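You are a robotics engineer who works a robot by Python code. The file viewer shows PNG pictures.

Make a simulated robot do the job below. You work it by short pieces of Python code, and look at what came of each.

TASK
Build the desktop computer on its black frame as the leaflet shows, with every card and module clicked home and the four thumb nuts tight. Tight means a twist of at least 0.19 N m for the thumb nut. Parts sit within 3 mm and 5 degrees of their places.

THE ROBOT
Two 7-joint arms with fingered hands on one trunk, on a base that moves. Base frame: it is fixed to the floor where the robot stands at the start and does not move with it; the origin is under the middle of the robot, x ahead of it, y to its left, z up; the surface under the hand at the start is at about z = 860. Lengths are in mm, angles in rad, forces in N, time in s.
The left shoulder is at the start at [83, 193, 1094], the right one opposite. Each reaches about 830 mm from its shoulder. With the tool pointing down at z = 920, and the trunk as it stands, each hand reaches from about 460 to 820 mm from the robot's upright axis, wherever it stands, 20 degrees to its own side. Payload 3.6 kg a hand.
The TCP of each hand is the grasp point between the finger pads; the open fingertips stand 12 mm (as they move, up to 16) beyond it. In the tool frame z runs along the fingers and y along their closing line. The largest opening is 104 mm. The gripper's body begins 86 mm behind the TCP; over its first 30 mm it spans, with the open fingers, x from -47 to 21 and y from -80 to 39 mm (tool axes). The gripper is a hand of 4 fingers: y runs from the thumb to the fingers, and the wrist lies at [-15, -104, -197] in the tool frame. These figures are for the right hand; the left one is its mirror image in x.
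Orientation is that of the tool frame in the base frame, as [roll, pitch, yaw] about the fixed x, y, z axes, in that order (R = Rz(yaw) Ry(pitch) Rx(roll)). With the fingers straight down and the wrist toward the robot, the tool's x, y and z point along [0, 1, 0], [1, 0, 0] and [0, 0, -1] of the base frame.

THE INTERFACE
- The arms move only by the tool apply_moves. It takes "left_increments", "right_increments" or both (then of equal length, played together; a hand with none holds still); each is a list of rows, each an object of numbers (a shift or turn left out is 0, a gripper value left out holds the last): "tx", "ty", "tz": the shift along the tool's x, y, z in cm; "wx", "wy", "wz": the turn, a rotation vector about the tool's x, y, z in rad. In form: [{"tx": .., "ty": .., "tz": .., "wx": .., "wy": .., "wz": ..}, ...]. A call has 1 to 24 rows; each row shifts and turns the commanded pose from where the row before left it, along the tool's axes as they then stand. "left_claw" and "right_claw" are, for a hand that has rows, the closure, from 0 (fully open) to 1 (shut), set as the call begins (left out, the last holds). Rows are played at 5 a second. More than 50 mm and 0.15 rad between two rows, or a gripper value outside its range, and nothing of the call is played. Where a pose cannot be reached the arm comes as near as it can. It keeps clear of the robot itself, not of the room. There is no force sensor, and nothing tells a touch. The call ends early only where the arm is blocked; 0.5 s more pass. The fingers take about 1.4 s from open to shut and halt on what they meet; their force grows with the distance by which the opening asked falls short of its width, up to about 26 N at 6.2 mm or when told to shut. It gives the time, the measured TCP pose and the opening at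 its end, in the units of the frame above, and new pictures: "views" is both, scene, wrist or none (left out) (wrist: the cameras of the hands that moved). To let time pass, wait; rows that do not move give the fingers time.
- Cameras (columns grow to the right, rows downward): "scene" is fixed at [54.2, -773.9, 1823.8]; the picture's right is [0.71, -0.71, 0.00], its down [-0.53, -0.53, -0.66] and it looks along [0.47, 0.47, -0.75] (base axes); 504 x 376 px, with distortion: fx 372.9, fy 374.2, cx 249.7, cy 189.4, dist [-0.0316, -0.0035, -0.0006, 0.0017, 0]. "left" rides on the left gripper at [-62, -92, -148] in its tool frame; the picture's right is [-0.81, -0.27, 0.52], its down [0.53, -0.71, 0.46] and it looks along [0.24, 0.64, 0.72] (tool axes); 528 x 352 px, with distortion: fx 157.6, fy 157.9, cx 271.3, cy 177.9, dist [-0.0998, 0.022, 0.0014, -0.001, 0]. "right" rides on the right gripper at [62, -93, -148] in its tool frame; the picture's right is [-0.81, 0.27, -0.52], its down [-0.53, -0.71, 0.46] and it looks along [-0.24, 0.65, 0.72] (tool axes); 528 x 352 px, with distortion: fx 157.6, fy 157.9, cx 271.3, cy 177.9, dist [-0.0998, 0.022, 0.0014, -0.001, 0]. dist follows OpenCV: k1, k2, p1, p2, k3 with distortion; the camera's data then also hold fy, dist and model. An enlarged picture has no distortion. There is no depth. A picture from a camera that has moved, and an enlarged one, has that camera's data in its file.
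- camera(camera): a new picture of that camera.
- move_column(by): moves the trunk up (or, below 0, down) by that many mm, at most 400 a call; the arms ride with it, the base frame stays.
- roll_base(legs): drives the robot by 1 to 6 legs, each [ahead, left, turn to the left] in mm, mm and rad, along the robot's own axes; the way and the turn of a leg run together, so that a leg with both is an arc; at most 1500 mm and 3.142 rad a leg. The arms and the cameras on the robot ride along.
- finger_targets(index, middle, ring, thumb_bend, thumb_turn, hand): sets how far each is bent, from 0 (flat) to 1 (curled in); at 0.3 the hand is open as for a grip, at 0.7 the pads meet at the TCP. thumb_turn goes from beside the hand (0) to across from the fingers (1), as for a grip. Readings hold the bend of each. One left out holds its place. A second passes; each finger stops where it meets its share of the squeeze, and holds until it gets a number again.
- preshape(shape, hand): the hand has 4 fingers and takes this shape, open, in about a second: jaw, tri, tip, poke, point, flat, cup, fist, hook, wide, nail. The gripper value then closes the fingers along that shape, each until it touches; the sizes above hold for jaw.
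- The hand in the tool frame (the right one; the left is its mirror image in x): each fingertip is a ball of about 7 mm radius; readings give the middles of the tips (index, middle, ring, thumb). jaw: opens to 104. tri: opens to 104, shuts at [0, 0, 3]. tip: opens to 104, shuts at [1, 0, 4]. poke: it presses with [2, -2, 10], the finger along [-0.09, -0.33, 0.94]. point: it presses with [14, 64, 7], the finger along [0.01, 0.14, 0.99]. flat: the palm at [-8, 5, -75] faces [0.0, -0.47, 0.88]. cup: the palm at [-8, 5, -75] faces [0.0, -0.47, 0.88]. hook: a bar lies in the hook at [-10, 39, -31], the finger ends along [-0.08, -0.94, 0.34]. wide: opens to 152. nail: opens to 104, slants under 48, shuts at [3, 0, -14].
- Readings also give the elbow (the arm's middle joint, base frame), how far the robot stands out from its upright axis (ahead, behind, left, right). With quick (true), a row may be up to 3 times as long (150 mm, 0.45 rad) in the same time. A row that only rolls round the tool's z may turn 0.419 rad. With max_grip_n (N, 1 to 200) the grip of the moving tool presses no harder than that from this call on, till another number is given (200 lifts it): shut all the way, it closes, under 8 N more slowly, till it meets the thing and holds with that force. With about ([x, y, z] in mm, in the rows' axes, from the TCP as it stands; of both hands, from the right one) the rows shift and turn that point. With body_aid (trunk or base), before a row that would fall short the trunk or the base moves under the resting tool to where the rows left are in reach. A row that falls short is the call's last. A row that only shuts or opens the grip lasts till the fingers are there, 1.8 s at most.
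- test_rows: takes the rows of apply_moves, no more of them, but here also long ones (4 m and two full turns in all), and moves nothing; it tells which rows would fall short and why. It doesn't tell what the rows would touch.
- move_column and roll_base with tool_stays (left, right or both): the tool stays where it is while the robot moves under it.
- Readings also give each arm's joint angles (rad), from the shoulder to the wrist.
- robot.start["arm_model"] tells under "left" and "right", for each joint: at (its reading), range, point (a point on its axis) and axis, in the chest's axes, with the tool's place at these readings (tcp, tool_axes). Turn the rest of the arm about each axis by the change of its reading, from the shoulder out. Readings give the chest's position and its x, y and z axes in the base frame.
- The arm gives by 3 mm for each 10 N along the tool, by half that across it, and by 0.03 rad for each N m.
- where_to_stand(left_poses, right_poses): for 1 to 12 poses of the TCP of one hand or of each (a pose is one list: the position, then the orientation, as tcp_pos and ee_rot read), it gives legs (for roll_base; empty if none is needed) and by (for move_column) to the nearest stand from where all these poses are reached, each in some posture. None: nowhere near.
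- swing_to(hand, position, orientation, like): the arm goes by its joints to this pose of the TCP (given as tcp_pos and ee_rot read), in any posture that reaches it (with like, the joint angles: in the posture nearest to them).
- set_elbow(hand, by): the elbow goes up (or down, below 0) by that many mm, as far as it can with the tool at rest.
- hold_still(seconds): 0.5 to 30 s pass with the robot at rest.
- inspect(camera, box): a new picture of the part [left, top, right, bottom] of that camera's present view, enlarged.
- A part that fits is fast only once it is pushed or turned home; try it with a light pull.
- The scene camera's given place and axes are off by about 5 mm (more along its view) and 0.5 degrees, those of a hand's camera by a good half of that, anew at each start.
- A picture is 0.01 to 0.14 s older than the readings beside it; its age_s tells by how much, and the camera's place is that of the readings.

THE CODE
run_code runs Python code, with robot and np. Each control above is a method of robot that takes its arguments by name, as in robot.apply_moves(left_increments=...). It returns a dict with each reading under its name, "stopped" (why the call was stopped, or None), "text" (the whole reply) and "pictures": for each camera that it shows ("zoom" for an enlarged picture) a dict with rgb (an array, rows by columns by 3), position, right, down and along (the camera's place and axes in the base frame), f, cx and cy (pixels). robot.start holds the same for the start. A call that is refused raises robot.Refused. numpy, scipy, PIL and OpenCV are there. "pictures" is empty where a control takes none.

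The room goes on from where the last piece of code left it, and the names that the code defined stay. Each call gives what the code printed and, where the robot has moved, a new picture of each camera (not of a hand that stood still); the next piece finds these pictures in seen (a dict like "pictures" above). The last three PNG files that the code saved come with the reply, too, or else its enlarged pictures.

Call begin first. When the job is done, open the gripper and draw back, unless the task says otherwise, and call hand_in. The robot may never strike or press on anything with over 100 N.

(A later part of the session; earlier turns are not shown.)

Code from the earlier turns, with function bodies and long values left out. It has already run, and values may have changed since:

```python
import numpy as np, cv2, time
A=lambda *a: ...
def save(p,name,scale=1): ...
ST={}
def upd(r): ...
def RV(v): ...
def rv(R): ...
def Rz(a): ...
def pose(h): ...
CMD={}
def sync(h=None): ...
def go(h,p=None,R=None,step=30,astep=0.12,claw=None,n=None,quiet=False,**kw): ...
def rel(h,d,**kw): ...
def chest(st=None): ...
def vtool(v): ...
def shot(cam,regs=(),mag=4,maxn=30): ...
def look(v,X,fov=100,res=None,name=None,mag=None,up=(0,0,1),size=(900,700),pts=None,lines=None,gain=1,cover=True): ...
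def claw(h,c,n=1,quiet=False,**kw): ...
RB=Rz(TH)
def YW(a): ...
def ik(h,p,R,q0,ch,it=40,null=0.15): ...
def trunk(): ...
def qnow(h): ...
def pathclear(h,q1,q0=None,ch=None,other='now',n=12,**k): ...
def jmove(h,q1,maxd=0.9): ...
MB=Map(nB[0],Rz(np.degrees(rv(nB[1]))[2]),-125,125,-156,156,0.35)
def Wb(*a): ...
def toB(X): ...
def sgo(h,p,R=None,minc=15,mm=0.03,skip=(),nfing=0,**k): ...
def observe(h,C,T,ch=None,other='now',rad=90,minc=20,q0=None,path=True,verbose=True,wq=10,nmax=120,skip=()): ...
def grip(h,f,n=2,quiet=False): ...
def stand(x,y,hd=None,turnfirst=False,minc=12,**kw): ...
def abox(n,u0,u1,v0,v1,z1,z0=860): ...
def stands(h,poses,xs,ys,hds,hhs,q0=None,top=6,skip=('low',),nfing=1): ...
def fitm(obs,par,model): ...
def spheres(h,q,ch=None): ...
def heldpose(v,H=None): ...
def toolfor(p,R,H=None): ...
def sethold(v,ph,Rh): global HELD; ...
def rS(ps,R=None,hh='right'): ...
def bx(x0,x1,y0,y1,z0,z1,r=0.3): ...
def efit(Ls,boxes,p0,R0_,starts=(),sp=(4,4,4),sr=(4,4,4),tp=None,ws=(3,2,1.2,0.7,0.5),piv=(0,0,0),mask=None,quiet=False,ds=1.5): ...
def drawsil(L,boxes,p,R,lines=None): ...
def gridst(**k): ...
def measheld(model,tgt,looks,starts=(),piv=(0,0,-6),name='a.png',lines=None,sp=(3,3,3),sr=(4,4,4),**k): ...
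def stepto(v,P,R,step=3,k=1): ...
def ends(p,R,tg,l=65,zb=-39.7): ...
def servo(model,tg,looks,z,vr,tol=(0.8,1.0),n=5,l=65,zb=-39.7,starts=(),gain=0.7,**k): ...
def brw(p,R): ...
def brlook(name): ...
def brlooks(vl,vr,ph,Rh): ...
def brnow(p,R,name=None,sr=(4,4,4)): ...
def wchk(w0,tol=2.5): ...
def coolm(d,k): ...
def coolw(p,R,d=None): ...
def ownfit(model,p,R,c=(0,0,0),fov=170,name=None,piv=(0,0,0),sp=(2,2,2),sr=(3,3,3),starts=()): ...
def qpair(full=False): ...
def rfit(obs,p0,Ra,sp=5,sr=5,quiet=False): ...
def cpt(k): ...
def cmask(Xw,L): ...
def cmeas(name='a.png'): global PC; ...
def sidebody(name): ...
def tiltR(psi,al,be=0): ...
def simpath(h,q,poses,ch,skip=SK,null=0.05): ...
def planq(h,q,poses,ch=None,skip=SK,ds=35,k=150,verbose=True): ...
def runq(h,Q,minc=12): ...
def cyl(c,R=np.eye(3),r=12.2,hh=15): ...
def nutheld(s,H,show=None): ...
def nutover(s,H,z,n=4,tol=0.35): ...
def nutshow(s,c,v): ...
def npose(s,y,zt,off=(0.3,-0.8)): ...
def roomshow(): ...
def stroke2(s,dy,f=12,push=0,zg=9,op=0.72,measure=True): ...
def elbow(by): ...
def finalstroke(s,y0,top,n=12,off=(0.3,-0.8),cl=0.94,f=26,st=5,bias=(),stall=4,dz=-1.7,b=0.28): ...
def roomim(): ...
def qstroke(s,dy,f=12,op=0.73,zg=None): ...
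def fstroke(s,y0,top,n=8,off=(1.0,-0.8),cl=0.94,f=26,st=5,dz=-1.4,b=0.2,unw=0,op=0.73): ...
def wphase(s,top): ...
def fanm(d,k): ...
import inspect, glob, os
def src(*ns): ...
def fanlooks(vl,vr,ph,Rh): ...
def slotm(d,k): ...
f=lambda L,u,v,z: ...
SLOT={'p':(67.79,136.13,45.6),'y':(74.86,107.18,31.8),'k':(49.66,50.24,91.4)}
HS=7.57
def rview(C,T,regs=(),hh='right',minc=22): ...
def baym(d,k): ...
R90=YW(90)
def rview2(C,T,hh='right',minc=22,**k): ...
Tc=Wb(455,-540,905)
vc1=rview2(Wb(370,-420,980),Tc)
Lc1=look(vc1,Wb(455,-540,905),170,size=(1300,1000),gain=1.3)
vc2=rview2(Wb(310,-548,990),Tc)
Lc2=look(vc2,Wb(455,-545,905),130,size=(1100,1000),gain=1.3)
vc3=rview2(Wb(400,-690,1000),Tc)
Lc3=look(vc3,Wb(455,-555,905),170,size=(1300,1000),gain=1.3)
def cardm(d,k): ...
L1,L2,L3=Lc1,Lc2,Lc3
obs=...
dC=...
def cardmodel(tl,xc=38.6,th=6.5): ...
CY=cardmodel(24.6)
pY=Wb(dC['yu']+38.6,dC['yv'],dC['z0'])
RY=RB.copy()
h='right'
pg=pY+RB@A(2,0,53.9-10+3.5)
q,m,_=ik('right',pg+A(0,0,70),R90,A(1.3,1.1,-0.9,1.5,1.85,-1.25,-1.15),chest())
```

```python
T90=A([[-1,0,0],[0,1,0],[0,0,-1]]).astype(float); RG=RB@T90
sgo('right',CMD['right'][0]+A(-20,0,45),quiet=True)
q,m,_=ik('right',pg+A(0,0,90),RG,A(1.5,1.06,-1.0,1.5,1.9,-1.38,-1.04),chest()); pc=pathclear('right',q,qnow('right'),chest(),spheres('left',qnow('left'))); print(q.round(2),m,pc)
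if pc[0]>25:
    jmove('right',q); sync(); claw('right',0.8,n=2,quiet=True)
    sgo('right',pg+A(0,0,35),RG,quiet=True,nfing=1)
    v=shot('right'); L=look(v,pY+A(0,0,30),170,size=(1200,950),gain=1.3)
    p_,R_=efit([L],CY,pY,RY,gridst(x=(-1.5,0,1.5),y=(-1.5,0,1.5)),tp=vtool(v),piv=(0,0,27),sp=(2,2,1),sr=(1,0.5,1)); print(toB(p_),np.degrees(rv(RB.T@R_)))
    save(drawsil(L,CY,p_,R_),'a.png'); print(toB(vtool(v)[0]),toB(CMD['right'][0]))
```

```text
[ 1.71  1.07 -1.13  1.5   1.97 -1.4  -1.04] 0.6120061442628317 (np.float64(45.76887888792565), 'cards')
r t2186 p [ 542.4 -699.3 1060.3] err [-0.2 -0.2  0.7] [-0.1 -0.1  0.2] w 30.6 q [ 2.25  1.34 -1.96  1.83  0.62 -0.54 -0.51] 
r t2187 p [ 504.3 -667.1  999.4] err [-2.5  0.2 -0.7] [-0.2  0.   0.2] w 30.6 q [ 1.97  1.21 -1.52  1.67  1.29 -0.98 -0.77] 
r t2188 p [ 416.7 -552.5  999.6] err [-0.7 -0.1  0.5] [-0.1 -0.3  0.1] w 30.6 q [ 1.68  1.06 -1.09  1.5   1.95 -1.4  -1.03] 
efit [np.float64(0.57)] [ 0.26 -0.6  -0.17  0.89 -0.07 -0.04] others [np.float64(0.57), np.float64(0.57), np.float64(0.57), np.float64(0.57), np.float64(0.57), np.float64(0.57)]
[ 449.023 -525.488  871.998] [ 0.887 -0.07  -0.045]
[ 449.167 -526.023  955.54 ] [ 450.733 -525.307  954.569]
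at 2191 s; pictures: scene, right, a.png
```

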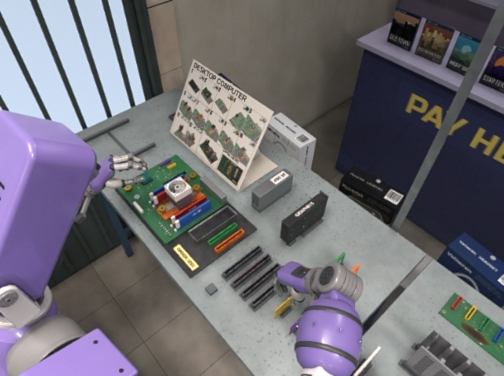

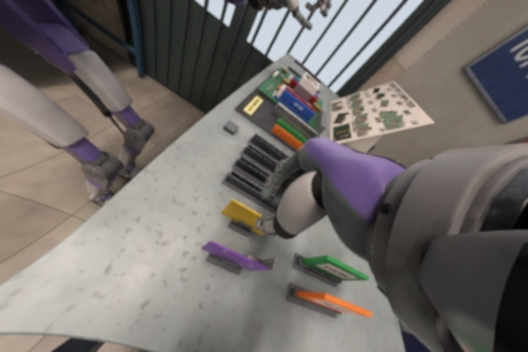

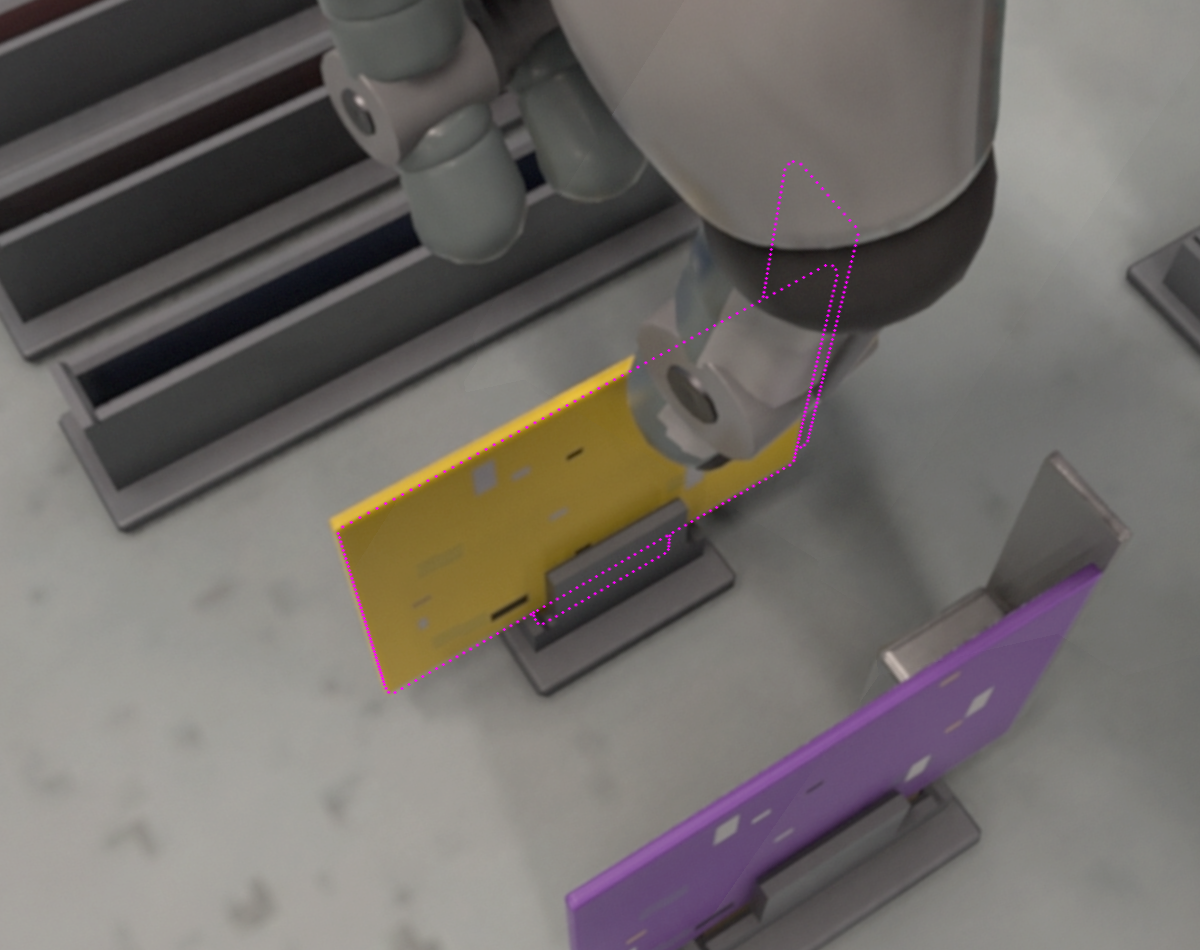

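```python
pg=Wb(450.3,-524.5,919.0)
d=pg-vtool(v)[0]; go('right',CMD['right'][0]+d,step=9,quiet=True)
v=shot('right'); print(toB(vtool(v)[0]),np.degrees(rv(vtool(v)[1]@RG.T)))
grip('right',8,n=3)
v=shot('right'); print(toB(vtool(v)[0]),ST['right_width'],ST['right_fingertips'])
L=look(v,pY+A(0,0,30),150,size=(1200,950),gain=1.3); save(drawsil(L,CY,pY,RY),'a.png')
```

```text
[ 451.75  -524.299  917.946] [0.236 0.328 0.063]
right claw 1.0 w 0.0 [[9.9, 5.7, 3.5], [-9.2, 5.5, 4.3], [-24.9, -5.0, -65.2], [-0.1, -6.6, 3.0]] [0.7, 0.7, 1.0, 0.7, 1.0] 
[ 451.764 -524.423  917.564] 0.0 [[9.9, 5.7, 3.5], [-9.2, 5.5, 4.3], [-24.9, -5.0, -65.2], [-0.1, -6.6, 3.0]]
at 2194 s; pictures: scene, right, a.png
```

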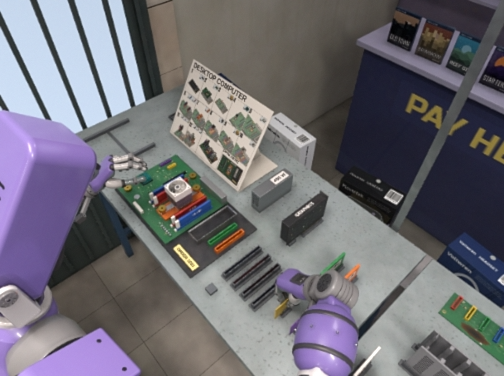

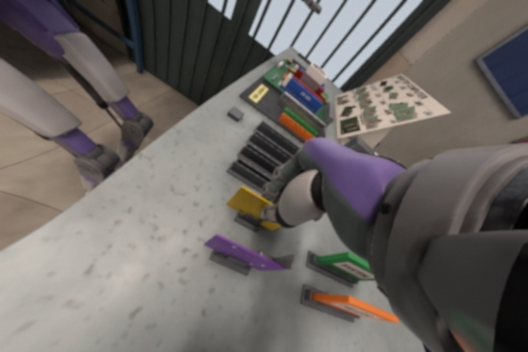

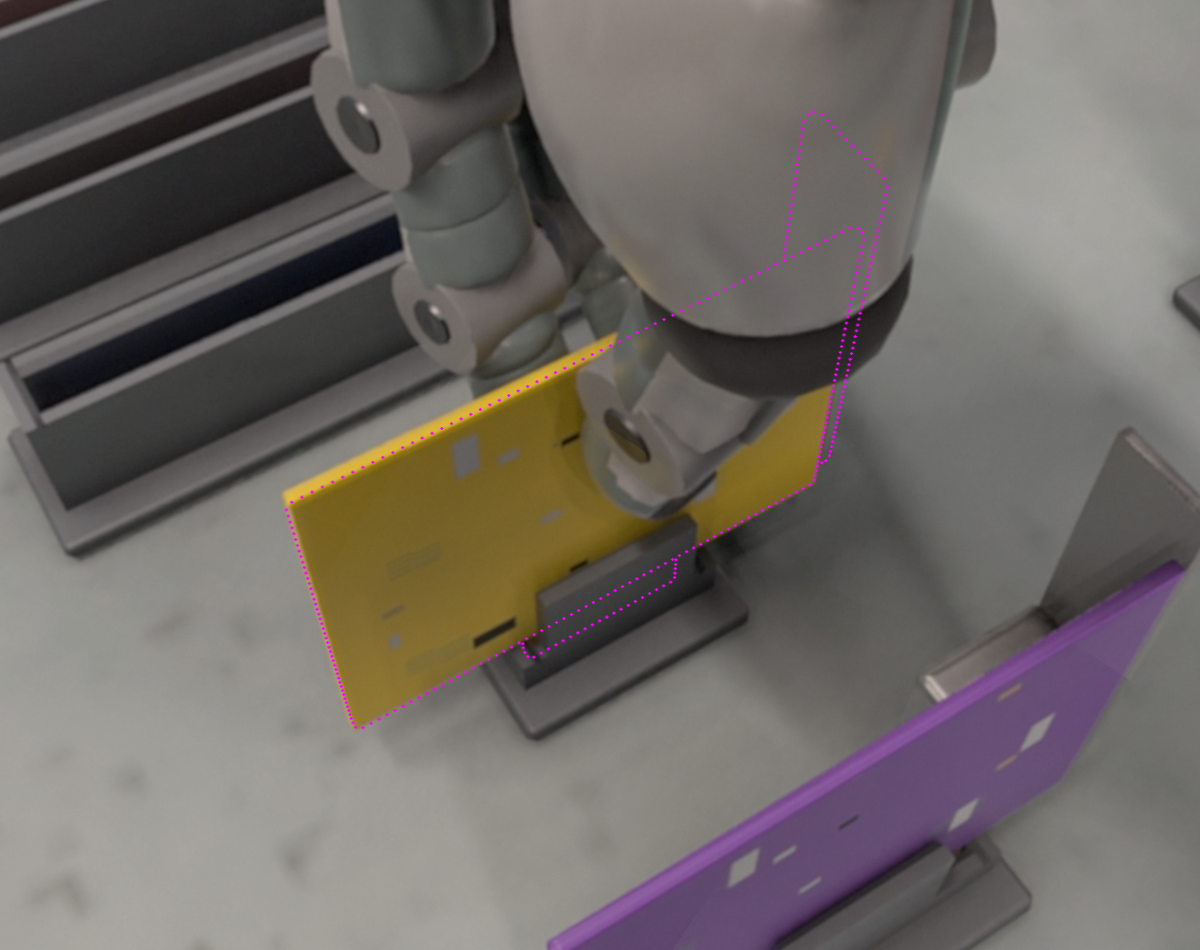

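```python
sethold(v,pY+RB@A(0,0.3,0),RB@RV(A(np.radians(-1),0,0)))
rel('right',(0,0,8),step=3,quiet=True)
v=shot('right'); ph,Rh=heldpose(v); L1=look(v,ph+A(0,0,25),150,size=(950,850),gain=1.3); a=drawsil(L1,CY,ph,Rh)
rel('right',(0,0,24),step=6,quiet=True)
v=shot('right'); ph,Rh=heldpose(v); L=look(v,ph+A(0,0,25),150,size=(950,850),gain=1.3); save(np.hstack([a,drawsil(L,CY,ph,Rh)]),'a.png'); print(ST['right_fingertips'])
```

```text
[[9.9, 5.7, 3.5], [-8.0, 5.7, 3.3], [-25.1, -4.6, -66.0], [-0.1, -6.6, 3.0]]
at 2196 s; pictures: scene, right, a.png
```

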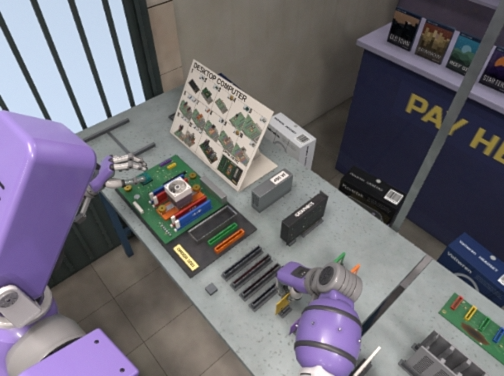

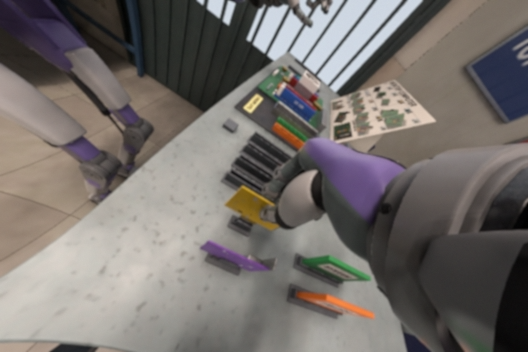

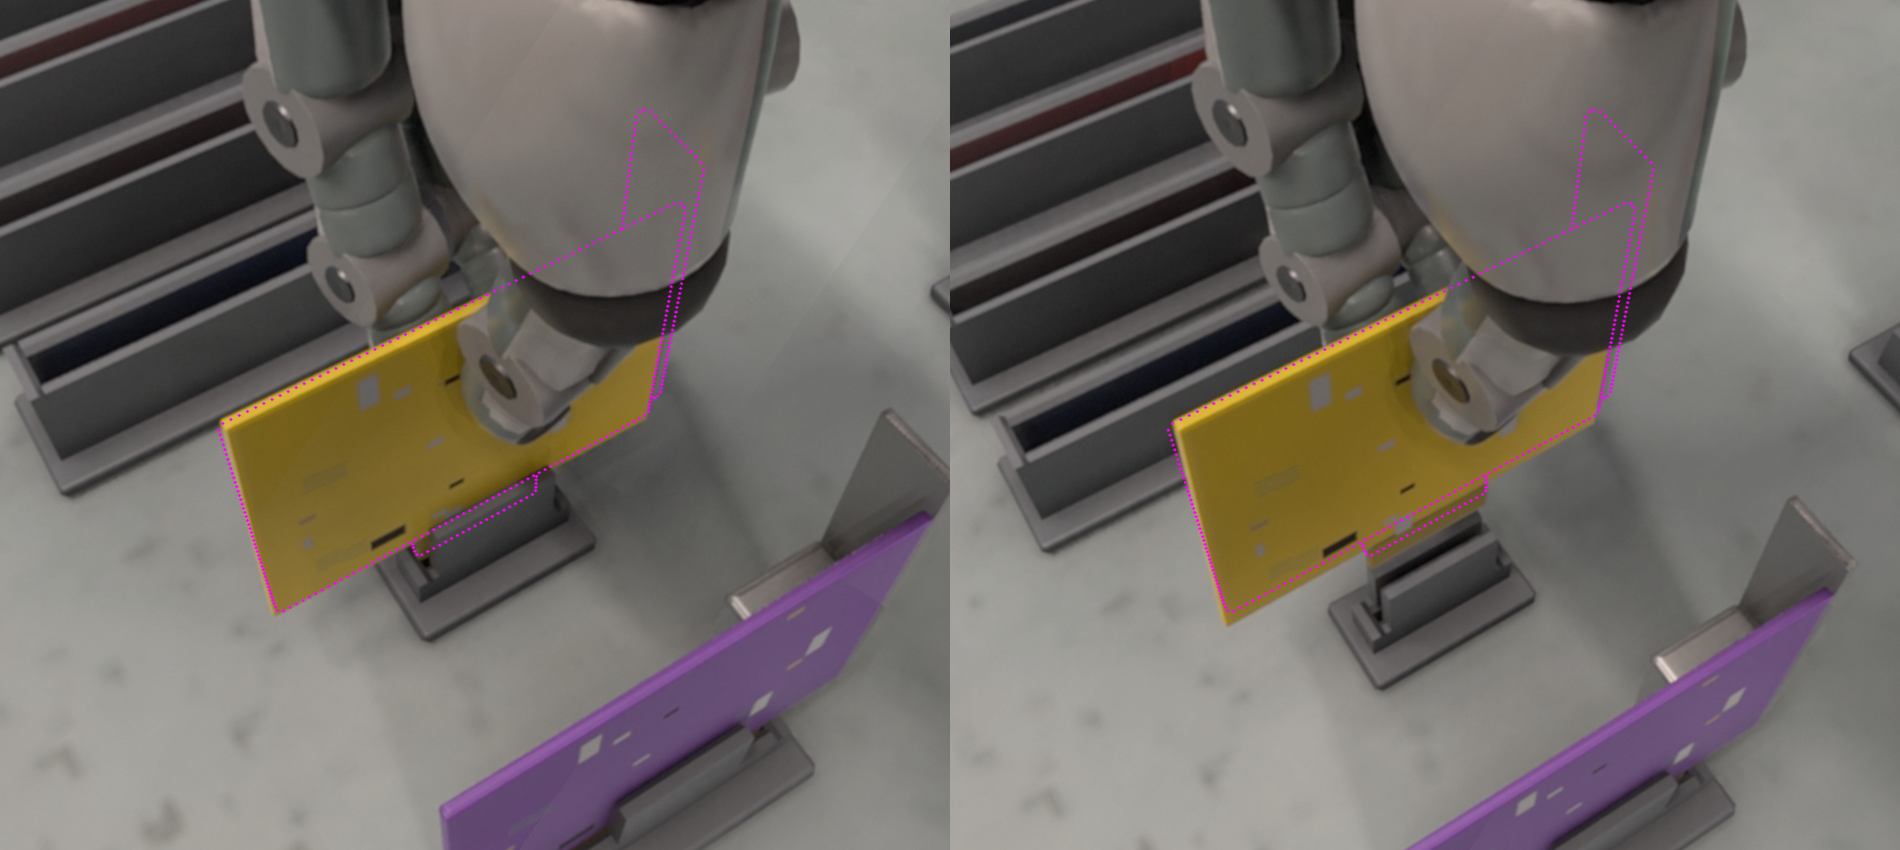

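```python
kwo=dict(c=(0,0,25),fov=150,piv=(0,0,44),sp=(1,0.7,1),sr=(4,2,2))
ph,Rh=heldpose(v); p_,R_,v=ownfit(CY,ph,Rh,starts=gridst(rx=(-3,3),y=(0,0.6)),**kwo)
sgo('right',CMD['right'][0]+A(0,0,100),step=15,quiet=True,nfing=1)
for i in range(2):
    p_,R_,v=ownfit(CY,*heldpose(shot('right')),name='a.png',starts=gridst(rx=(-2,2)),**kwo); upd(robot.hold_still(seconds=0.7))
```

```text
t2196 in tool [2.84 0.25 1.29] rot in bench [-3.28  0.87  0.84] w 0.0 [[9.9, 5.7, 3.5], [-8.0, 5.7, 3.3], [-0.1, -6.6, 3.0]]
t2198 in tool [2.95 0.26 1.27] rot in bench [-3.62  1.45  1.4 ] w 0.0 [[9.9, 5.7, 3.5], [-8.0, 5.7, 3.3], [-0.1, -6.6, 3.0]]
t2199 in tool [3.03 0.46 1.02] rot in bench [-3.67  0.91 -0.96] w 0.0 [[7.6, 6.8, 4.8], [-8.0, 5.7, 3.3], [1.0, -5.6, 3.9]]
at 2200 s; pictures: scene, right, a.png
```

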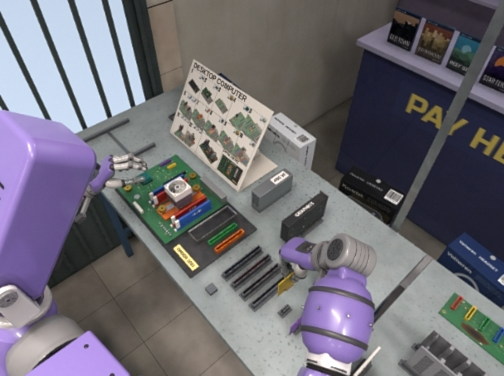

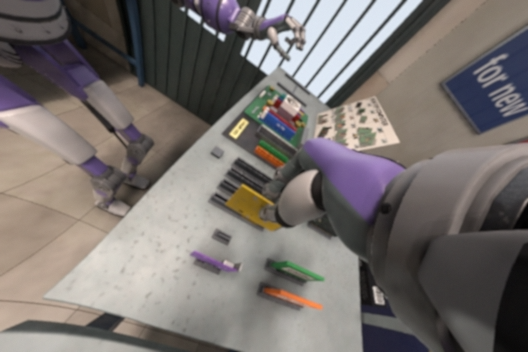

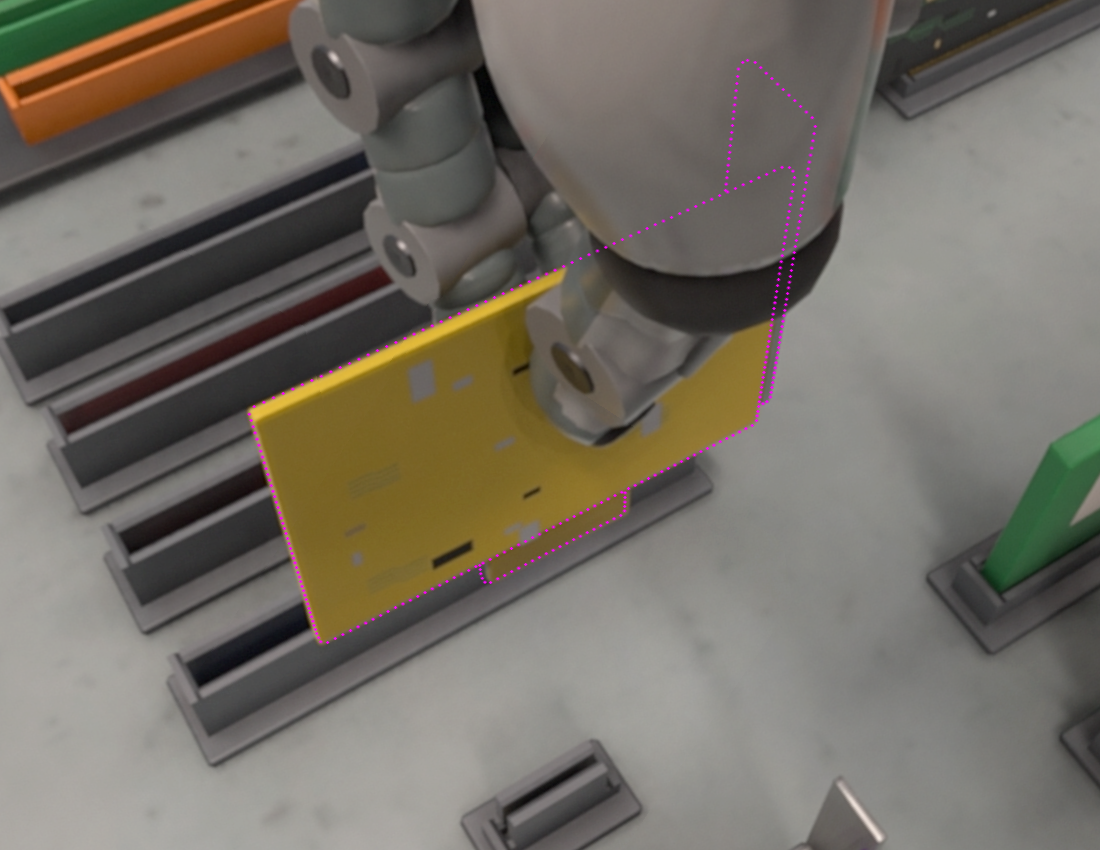

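```python
sgo('right',CMD['right'][0]+A(0,0,20),step=15,quiet=True,nfing=1)
tgY=(MB.W(A(SLOT['y'][0],SLOT['y'][1],HS)),MB.R)
pT,RT=toolfor(*tgY); print(pT,np.degrees(rv(RT@RG.T)))
_=stands('right',[(pT,RT),(pT+A(0,0,110),RT)],(-140,-100,-60),(0,50,100),(0,6,12),(trunk(),),q0=qnow('right'),skip=('low',),top=8)
stand(-90,50,6); print(pose('right')[0],ST['right_fingertips'])
```

```text
[529.165  83.421 932.387] [ 3.839 -0.795  1.062]
69 (-60, 0, 0, 107.0) m0.50 clr 69 cool2 [ 1.72  0.15 -1.27  0.95  1.73 -1.11 -0.9 ]
68 (-100, 100, 6, 107.0) m0.50 clr 68 cool2 [ 1.69  0.44 -1.18  0.95  1.8  -1.22 -1.08]
68 (-100, 0, 12, 107.0) m0.53 clr 68 cool2 [ 1.69  0.39 -1.2   0.98  1.73 -1.12 -0.91]
67 (-100, 50, 12, 107.0) m0.61 clr 67 cool2 [ 1.67  0.52 -1.17  1.06  1.76 -1.15 -0.95]
67 (-100, 100, 12, 107.0) m0.66 clr 67 cool2 [ 1.65  0.63 -1.15  1.11  1.8  -1.19 -1.01]
67 (-60, 50, 0, 107.0) m0.60 clr 67 cool2 [ 1.7   0.28 -1.25  1.05  1.75 -1.14 -0.93]
66 (-60, 0, 6, 107.0) m0.67 clr 66 cool2 [ 1.69  0.33 -1.25  1.12  1.69 -1.09 -0.81]
66 (-60, 100, 0, 107.0) m0.66 clr 66 cool2 [ 1.68  0.39 -1.22  1.11  1.78 -1.18 -0.98]
base [-88.2    47.8     6.016] t 2205.0 out [565.0, 260.0, 504.0, 516.0] 
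[ 443.  -163.2 1069. ] [[9.6, 6.2, 4.3], [-9.1, 6.3, 4.2], [-25.1, -4.6, -66.0], [0.1, -6.7, 3.2]]
at 2205 s; pictures: scene, right, left
```

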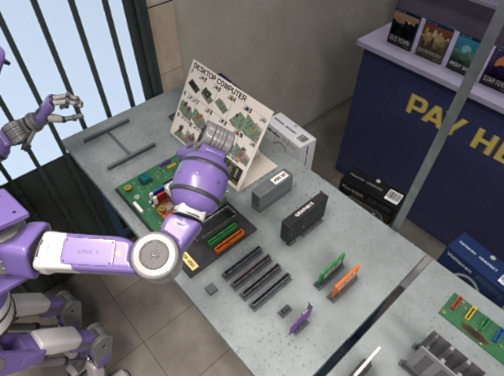

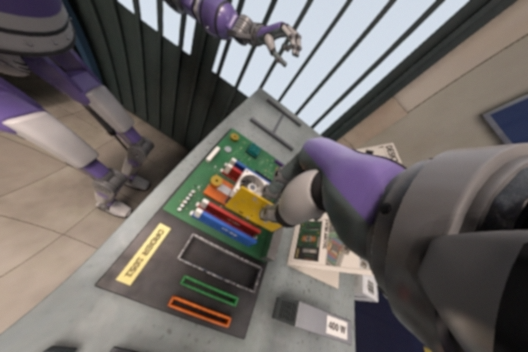

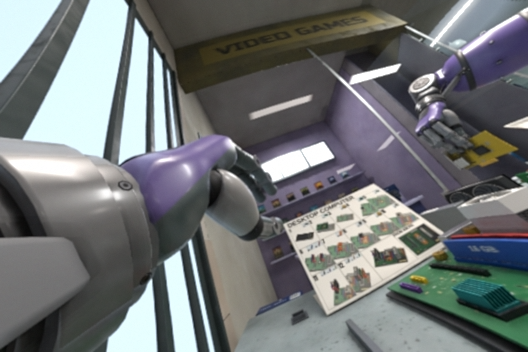

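```python
p_,R_,v=ownfit(CY,*heldpose(shot('right')),starts=gridst(rx=(-2,2)),**kwo)
pT,RT=toolfor(*tgY)
sgo('right',pT+A(0,0,130),RT,step=20,quiet=True,nfing=1)
sgo('right',pT+A(0,0,32),RT,step=16,quiet=True,nfing=1); print(qnow('right').round(2))
oS=rS([pT+A(0,0,130),pT+A(0,0,60),pT],RT); T=MB.W(A(72,110,25))
for C in [(-60,200,70),(-90,140,65),(30,270,70),(-120,110,60)]:
    print(C); o=observe('left',MB.W(A(*C)),T,other=oS)
```

```text
t2205 in tool [2.87 0.07 1.5 ] rot in bench [-4.15  0.37  1.7 ] w 0.0 [[9.6, 6.2, 4.3], [-9.1, 6.3, 4.2], [0.1, -6.7, 3.2]]
[ 1.73  0.35 -1.13  1.    1.7  -1.22 -0.9 ]
(-60, 200, 70)
1860 cands
sc10 q [ 0.94  0.42 -0.61  1.59 -0.54 -0.26  0.75] tcp [580. 206. 976.] z [ 0.88  0.02 -0.48] cam [397. 185. 950.] clr 21 low path 21 low m0.82
sc10 q [ 0.88  0.33 -0.5   1.66 -0.38 -0.4   0.27] tcp [576. 224. 979.] z [ 0.86  0.22 -0.47] cam [397. 185. 950.] clr 25 low path 24 low m0.73
sc11 q [ 0.94  0.39 -0.59  1.65 -0.33 -0.54  0.37] tcp [576. 234. 955.] z [ 0.78  0.24 -0.58] cam [397. 185. 950.] clr 24 low path 23 low m0.79
(-90, 140, 65)
1399 cands
sc37 q [ 0.78  0.4  -0.61  1.87 -0.72 -0.79  0.94] tcp [520. 237. 964.] z [ 0.79  0.22 -0.58] cam [356. 151. 964.] clr 29 low path 24 low m0.65
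sc81 q [ 0.65 -0.06 -0.1   1.87 -0.28 -0.52  0.54] tcp [533. 235. 992.] z [ 0.82 -0.1  -0.56] cam [ 367.  161. 1025.] clr 53 low path 47 low m0.34
sc82 q [ 0.91  0.66 -0.69  1.83 -0.79 -0.31  1.21] tcp [ 529.  217. 1014.] z [ 0.91 -0.08 -0.42] cam [348. 208. 977.] clr 49 other path 47 wall m0.69
(30, 270, 70)
459 cands
(-120, 110, 60)
1093 cands
sc39 q [ 0.55  0.19 -0.48  2.02 -0.92 -0.45  0.61] tcp [ 473.  169. 1010.] z [ 0.92  0.19 -0.35] cam [303. 115. 959.] clr 32 other path 32 other m0.49
sc41 q [ 0.59  0.25 -0.59  2.03 -1.09 -0.46  0.68] tcp [ 464.  144. 1025.] z [ 0.95  0.2  -0.24] cam [298. 105. 953.] clr 31 other path 31 other m0.48
sc43 q [ 0.74  0.41 -0.74  2.   -1.04 -0.33  0.58] tcp [ 465.  101. 1035.] z [ 0.99  0.06 -0.11] cam [305. 118. 944.] clr 24 low path 24 low m0.51
at 2210 s; pictures: scene, right, 11068_zoom.png, 11069_zoom.png, 11070_zoom.png
```

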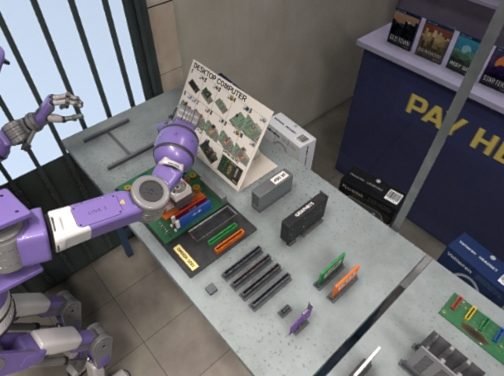

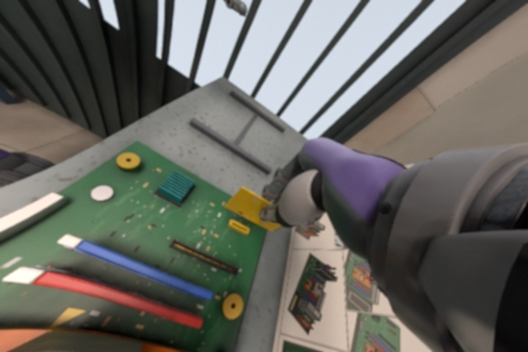

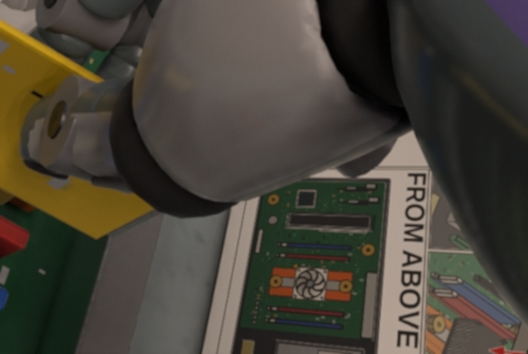

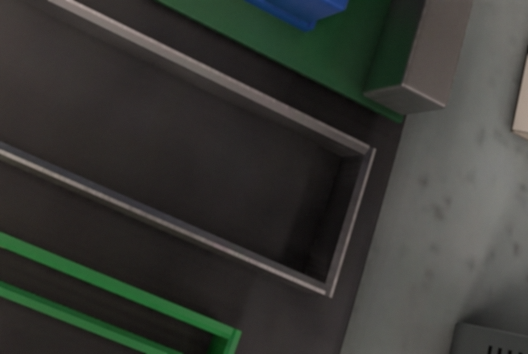

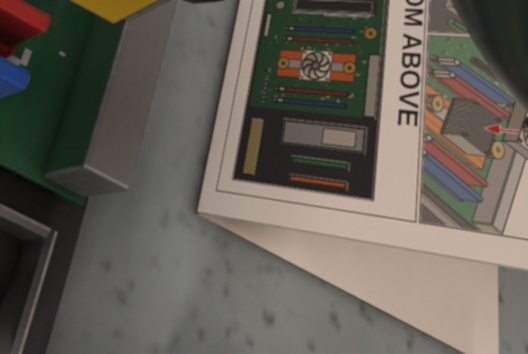

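```python
o=observe('left',MB.W(A(-70,185,85)),T,other=oS,minc=28); assert o[0][6][0]>20
print(jmove('left',o[0][1])); sync(); qWC=o[0][1]
def cardlooks(vl,vr,ph,Rh): return [look(vl,ph+Rh@A(0,0,18),100,size=(850,900),gain=1.3),look(vr,ph+Rh@A(-3,0,18),130,size=(1050,900),gain=1.3)]
def slotlines(k):
    x,y,l=SLOT[k]; return [(MB.W(A([[x-l/2,y-4.3,HS],[x+l/2,y-4.3,HS],[x+l/2,y+4.3,HS],[x-l/2,y+4.3,HS],[x-l/2,y-4.3,HS]])),(0,255,255))]
kwC=dict(piv=(0,0,44),sp=(2,2,2),sr=(2.5,2.5,2.5),lines=slotlines('y'))
p_,R_,vr,Ls=measheld(CY,tgY,cardlooks,gridst(rx=(-1.5,1.5),rz=(-1.5,1.5)),**kwC)
```

```text
1712 cands
sc7 q [ 0.93  0.39 -0.61  1.72 -0.32 -0.62  0.36] tcp [565. 220. 970.] z [ 0.78  0.24 -0.58] cam [387. 171. 965.] clr 33 other path 33 other m0.79
sc10 q [ 1.03  0.54 -0.82  1.67 -0.8  -0.45  1.26] tcp [568. 200. 988.] z [ 0.88 -0.01 -0.48] cam [387. 171. 965.] clr 29 other path 29 other m0.85
sc33 q [ 0.87  0.44 -0.5   1.7  -0.22 -0.4   0.69] tcp [563. 235. 977.] z [ 0.81 -0.06 -0.59] cam [382. 197. 984.] clr 39 low path 39 low m0.81
l t2212 p [564.3 219.3 969.9] err [-1.  -0.3 -0.1] [ 0.1 -0.  -0.1] w 28.3 q [ 0.97  0.43 -0.66  1.73 -0.35 -0.64  0.44] 
True
efit [np.float64(0.63), np.float64(0.7)] [ 0.42  0.2  -0.75 -0.41  0.96  1.3 ] others [np.float64(0.67), np.float64(0.67), np.float64(0.66), np.float64(0.65), np.float64(0.63)]
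  off [ 0.56  0.81 31.67] rot [-0.49  0.88  1.07] give [ 0.48 -0.68 -0.52] w 0.0 t2212
at 2212 s; pictures: scene, left, a.png
```

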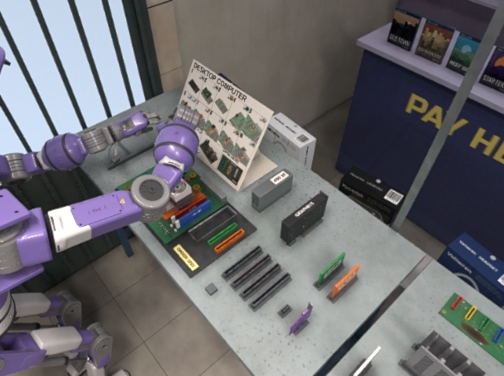

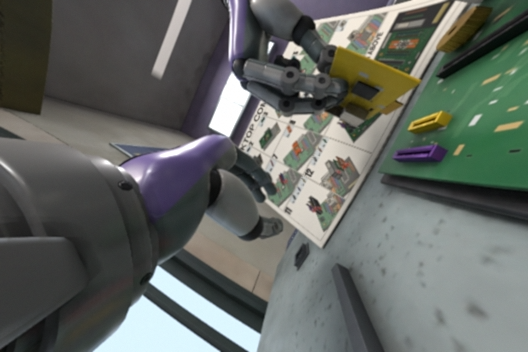

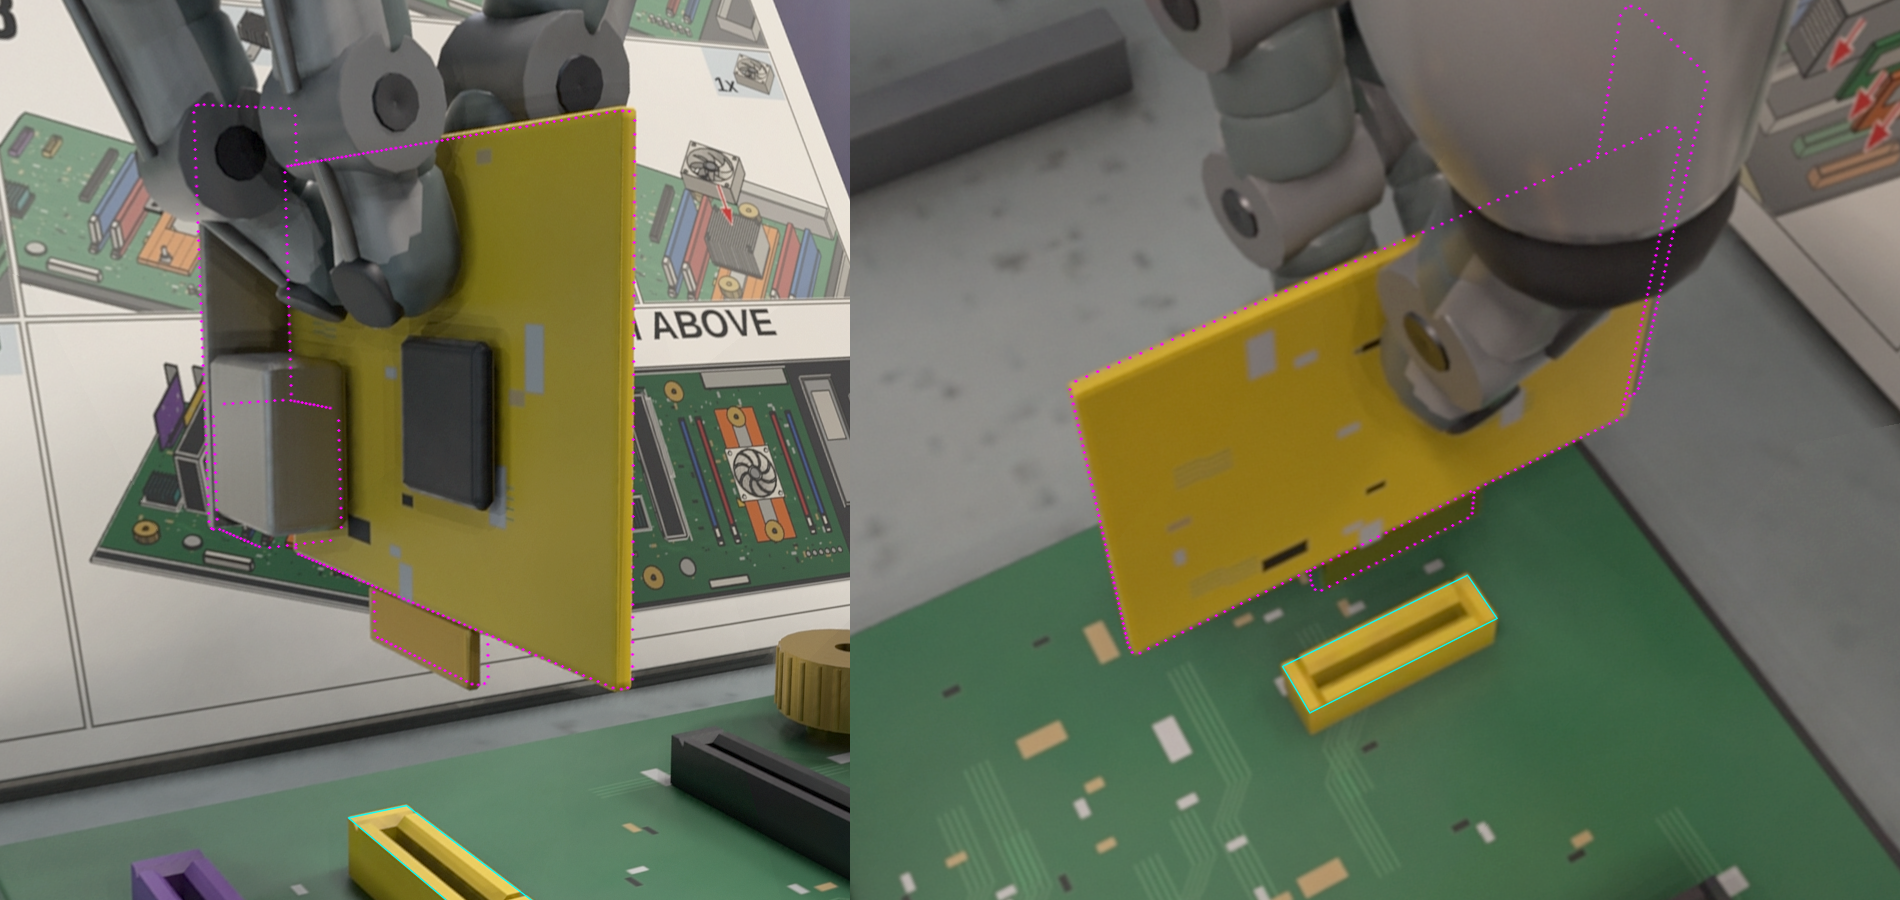

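```python
def onface(L,u,w,p,R,y):
    d=R.T@L.v.ray(L.n(u,w)); o=R.T@(L.v.P[0]-p); return (o+d*(y-o[1])/d[1]).round(2)
print([onface(Ls[0],*q,p_,R_,0.9) for q in [(472,688),(469,630),(371,636),(370,590),(618,689),(622,112)]])
print([onface(Ls[1],q[0]-850,q[1],p_,R_,-0.9) for q in [(1324,588),(1474,516),(1320,567),(1474,492)]])
def cardmodel(tl,xc=38.6,th=7.0):
    return [bx(-xc,75.1-xc,-0.95,0.95,0,53.9,0.2),bx(75.1-xc,77.2-xc,-1,13,4.6,61.7,0.3),bx(75.1-xc-16,75.1-xc,0.95,12.6,5.6,27.5,1.0),bx(-tl/2,tl/2,-0.8,0.8,-th,0,0.1)]
```

```text
[array([-11.69,   0.9 ,  -6.99]), array([-11.16,   0.9 ,  -0.41]), array([13.19,  0.9 , -6.73]), array([13.22,  0.9 , -0.71]), array([-38.55,   0.9 ,   0.04]), array([-38.73,   0.9 ,  53.64])]
[array([-11.15,  -0.9 ,  -6.44]), array([12.7, -0.9, -7. ]), array([-11.65,  -0.9 ,  -0.65]), array([12.27, -0.9 , -0.74])]
at 2212 s; pictures: none, as the robot has not moved
```

```python
CY=cardmodel(24.3,39.15); CP=cardmodel(38.3,39.1)
sethold(vr,p_+R_@A(0.55,0,0),R_)
stepto(vr,tgY[0]+A(0,0,14),tgY[1],step=6)
kwC=dict(piv=(0,0,44),sp=(2,2,2),sr=(2.5,2.5,2.5),lines=slotlines('y'))
stC=gridst(rx=(-1,1),rz=(-1.5,1.5))
p_,R_,vr,Ls=measheld(CY,tgY,cardlooks,stC,quiet=True,**kwC); print(ends(p_,R_,tgY,12,-7).round(2))
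ok,vr=servo(CY,tgY,cardlooks,9.5-7,vr,tol=(0.5,0.6),n=4,l=12,zb=-7,starts=stC,**kwC) if False else (None,vr)
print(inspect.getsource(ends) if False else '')
print(ends(tgY[0],tgY[1],tgY,12,-7))
```

```text
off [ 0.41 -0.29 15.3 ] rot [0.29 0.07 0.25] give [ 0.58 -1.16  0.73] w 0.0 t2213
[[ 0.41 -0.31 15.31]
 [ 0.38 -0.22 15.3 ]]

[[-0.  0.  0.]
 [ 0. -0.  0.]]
at 2213 s; pictures: scene, right, a.png
```

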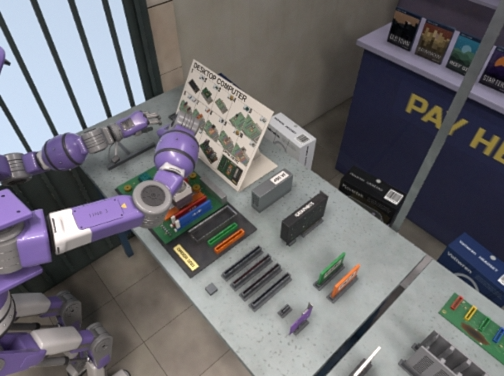

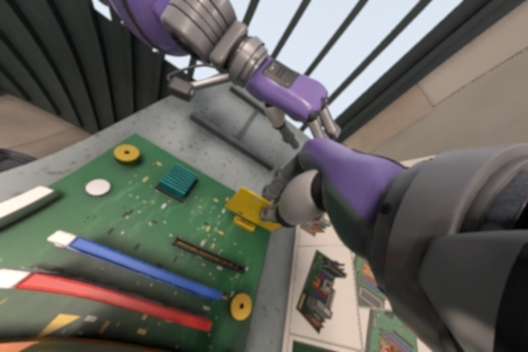

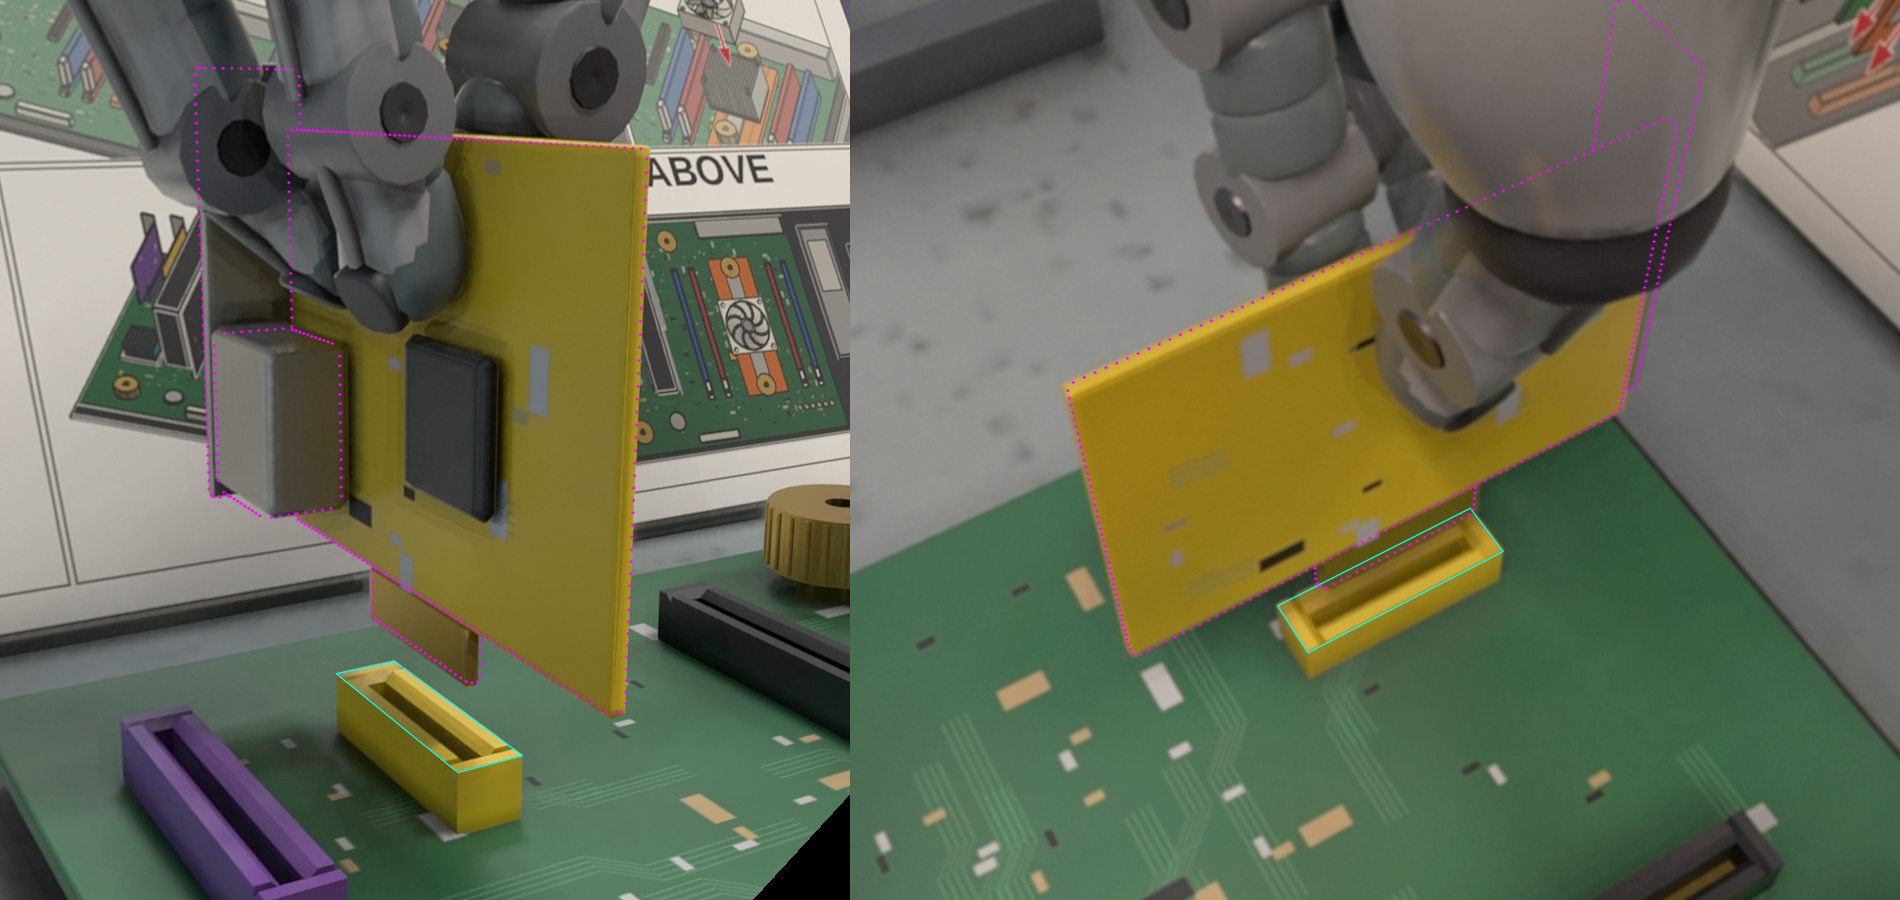

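```python
ok,vr=servo(CY,tgY,cardlooks,8.8,vr,tol=(0.55,0.6),n=4,l=12,zb=-7,starts=stC,**kwC); print(ok)
g0=vtool(vr)[0]-CMD[h][0]
if ok:
    for dz in (-3,-2):
        rel(h,(0,0,dz),n=2,quiet=True); p_,R_,vr,Ls=measheld(CY,tgY,cardlooks,gridst(z=(-1,1),rx=(-1,1)),quiet=True,**kwC)
```

```text
off [0.14 0.08 9.19] rot [-0.09 -0.21  0.28] give [ 0.41 -0.91  1.21] w 0.0 t2214
   ends [[0.18, 0.01, 9.14], [0.15, 0.11, 9.25]]
True
  off [-1.17 -0.61  6.5 ] rot [-0.87  0.92  0.86] give [ 0.46 -0.9   1.17] w 0.0 t2215
  off [-1.22 -0.12  4.27] rot [0.05 1.01 0.89] give [ 0.43 -0.92  0.75] w 0.0 t2216
at 2216 s; pictures: scene, right, a.png
```

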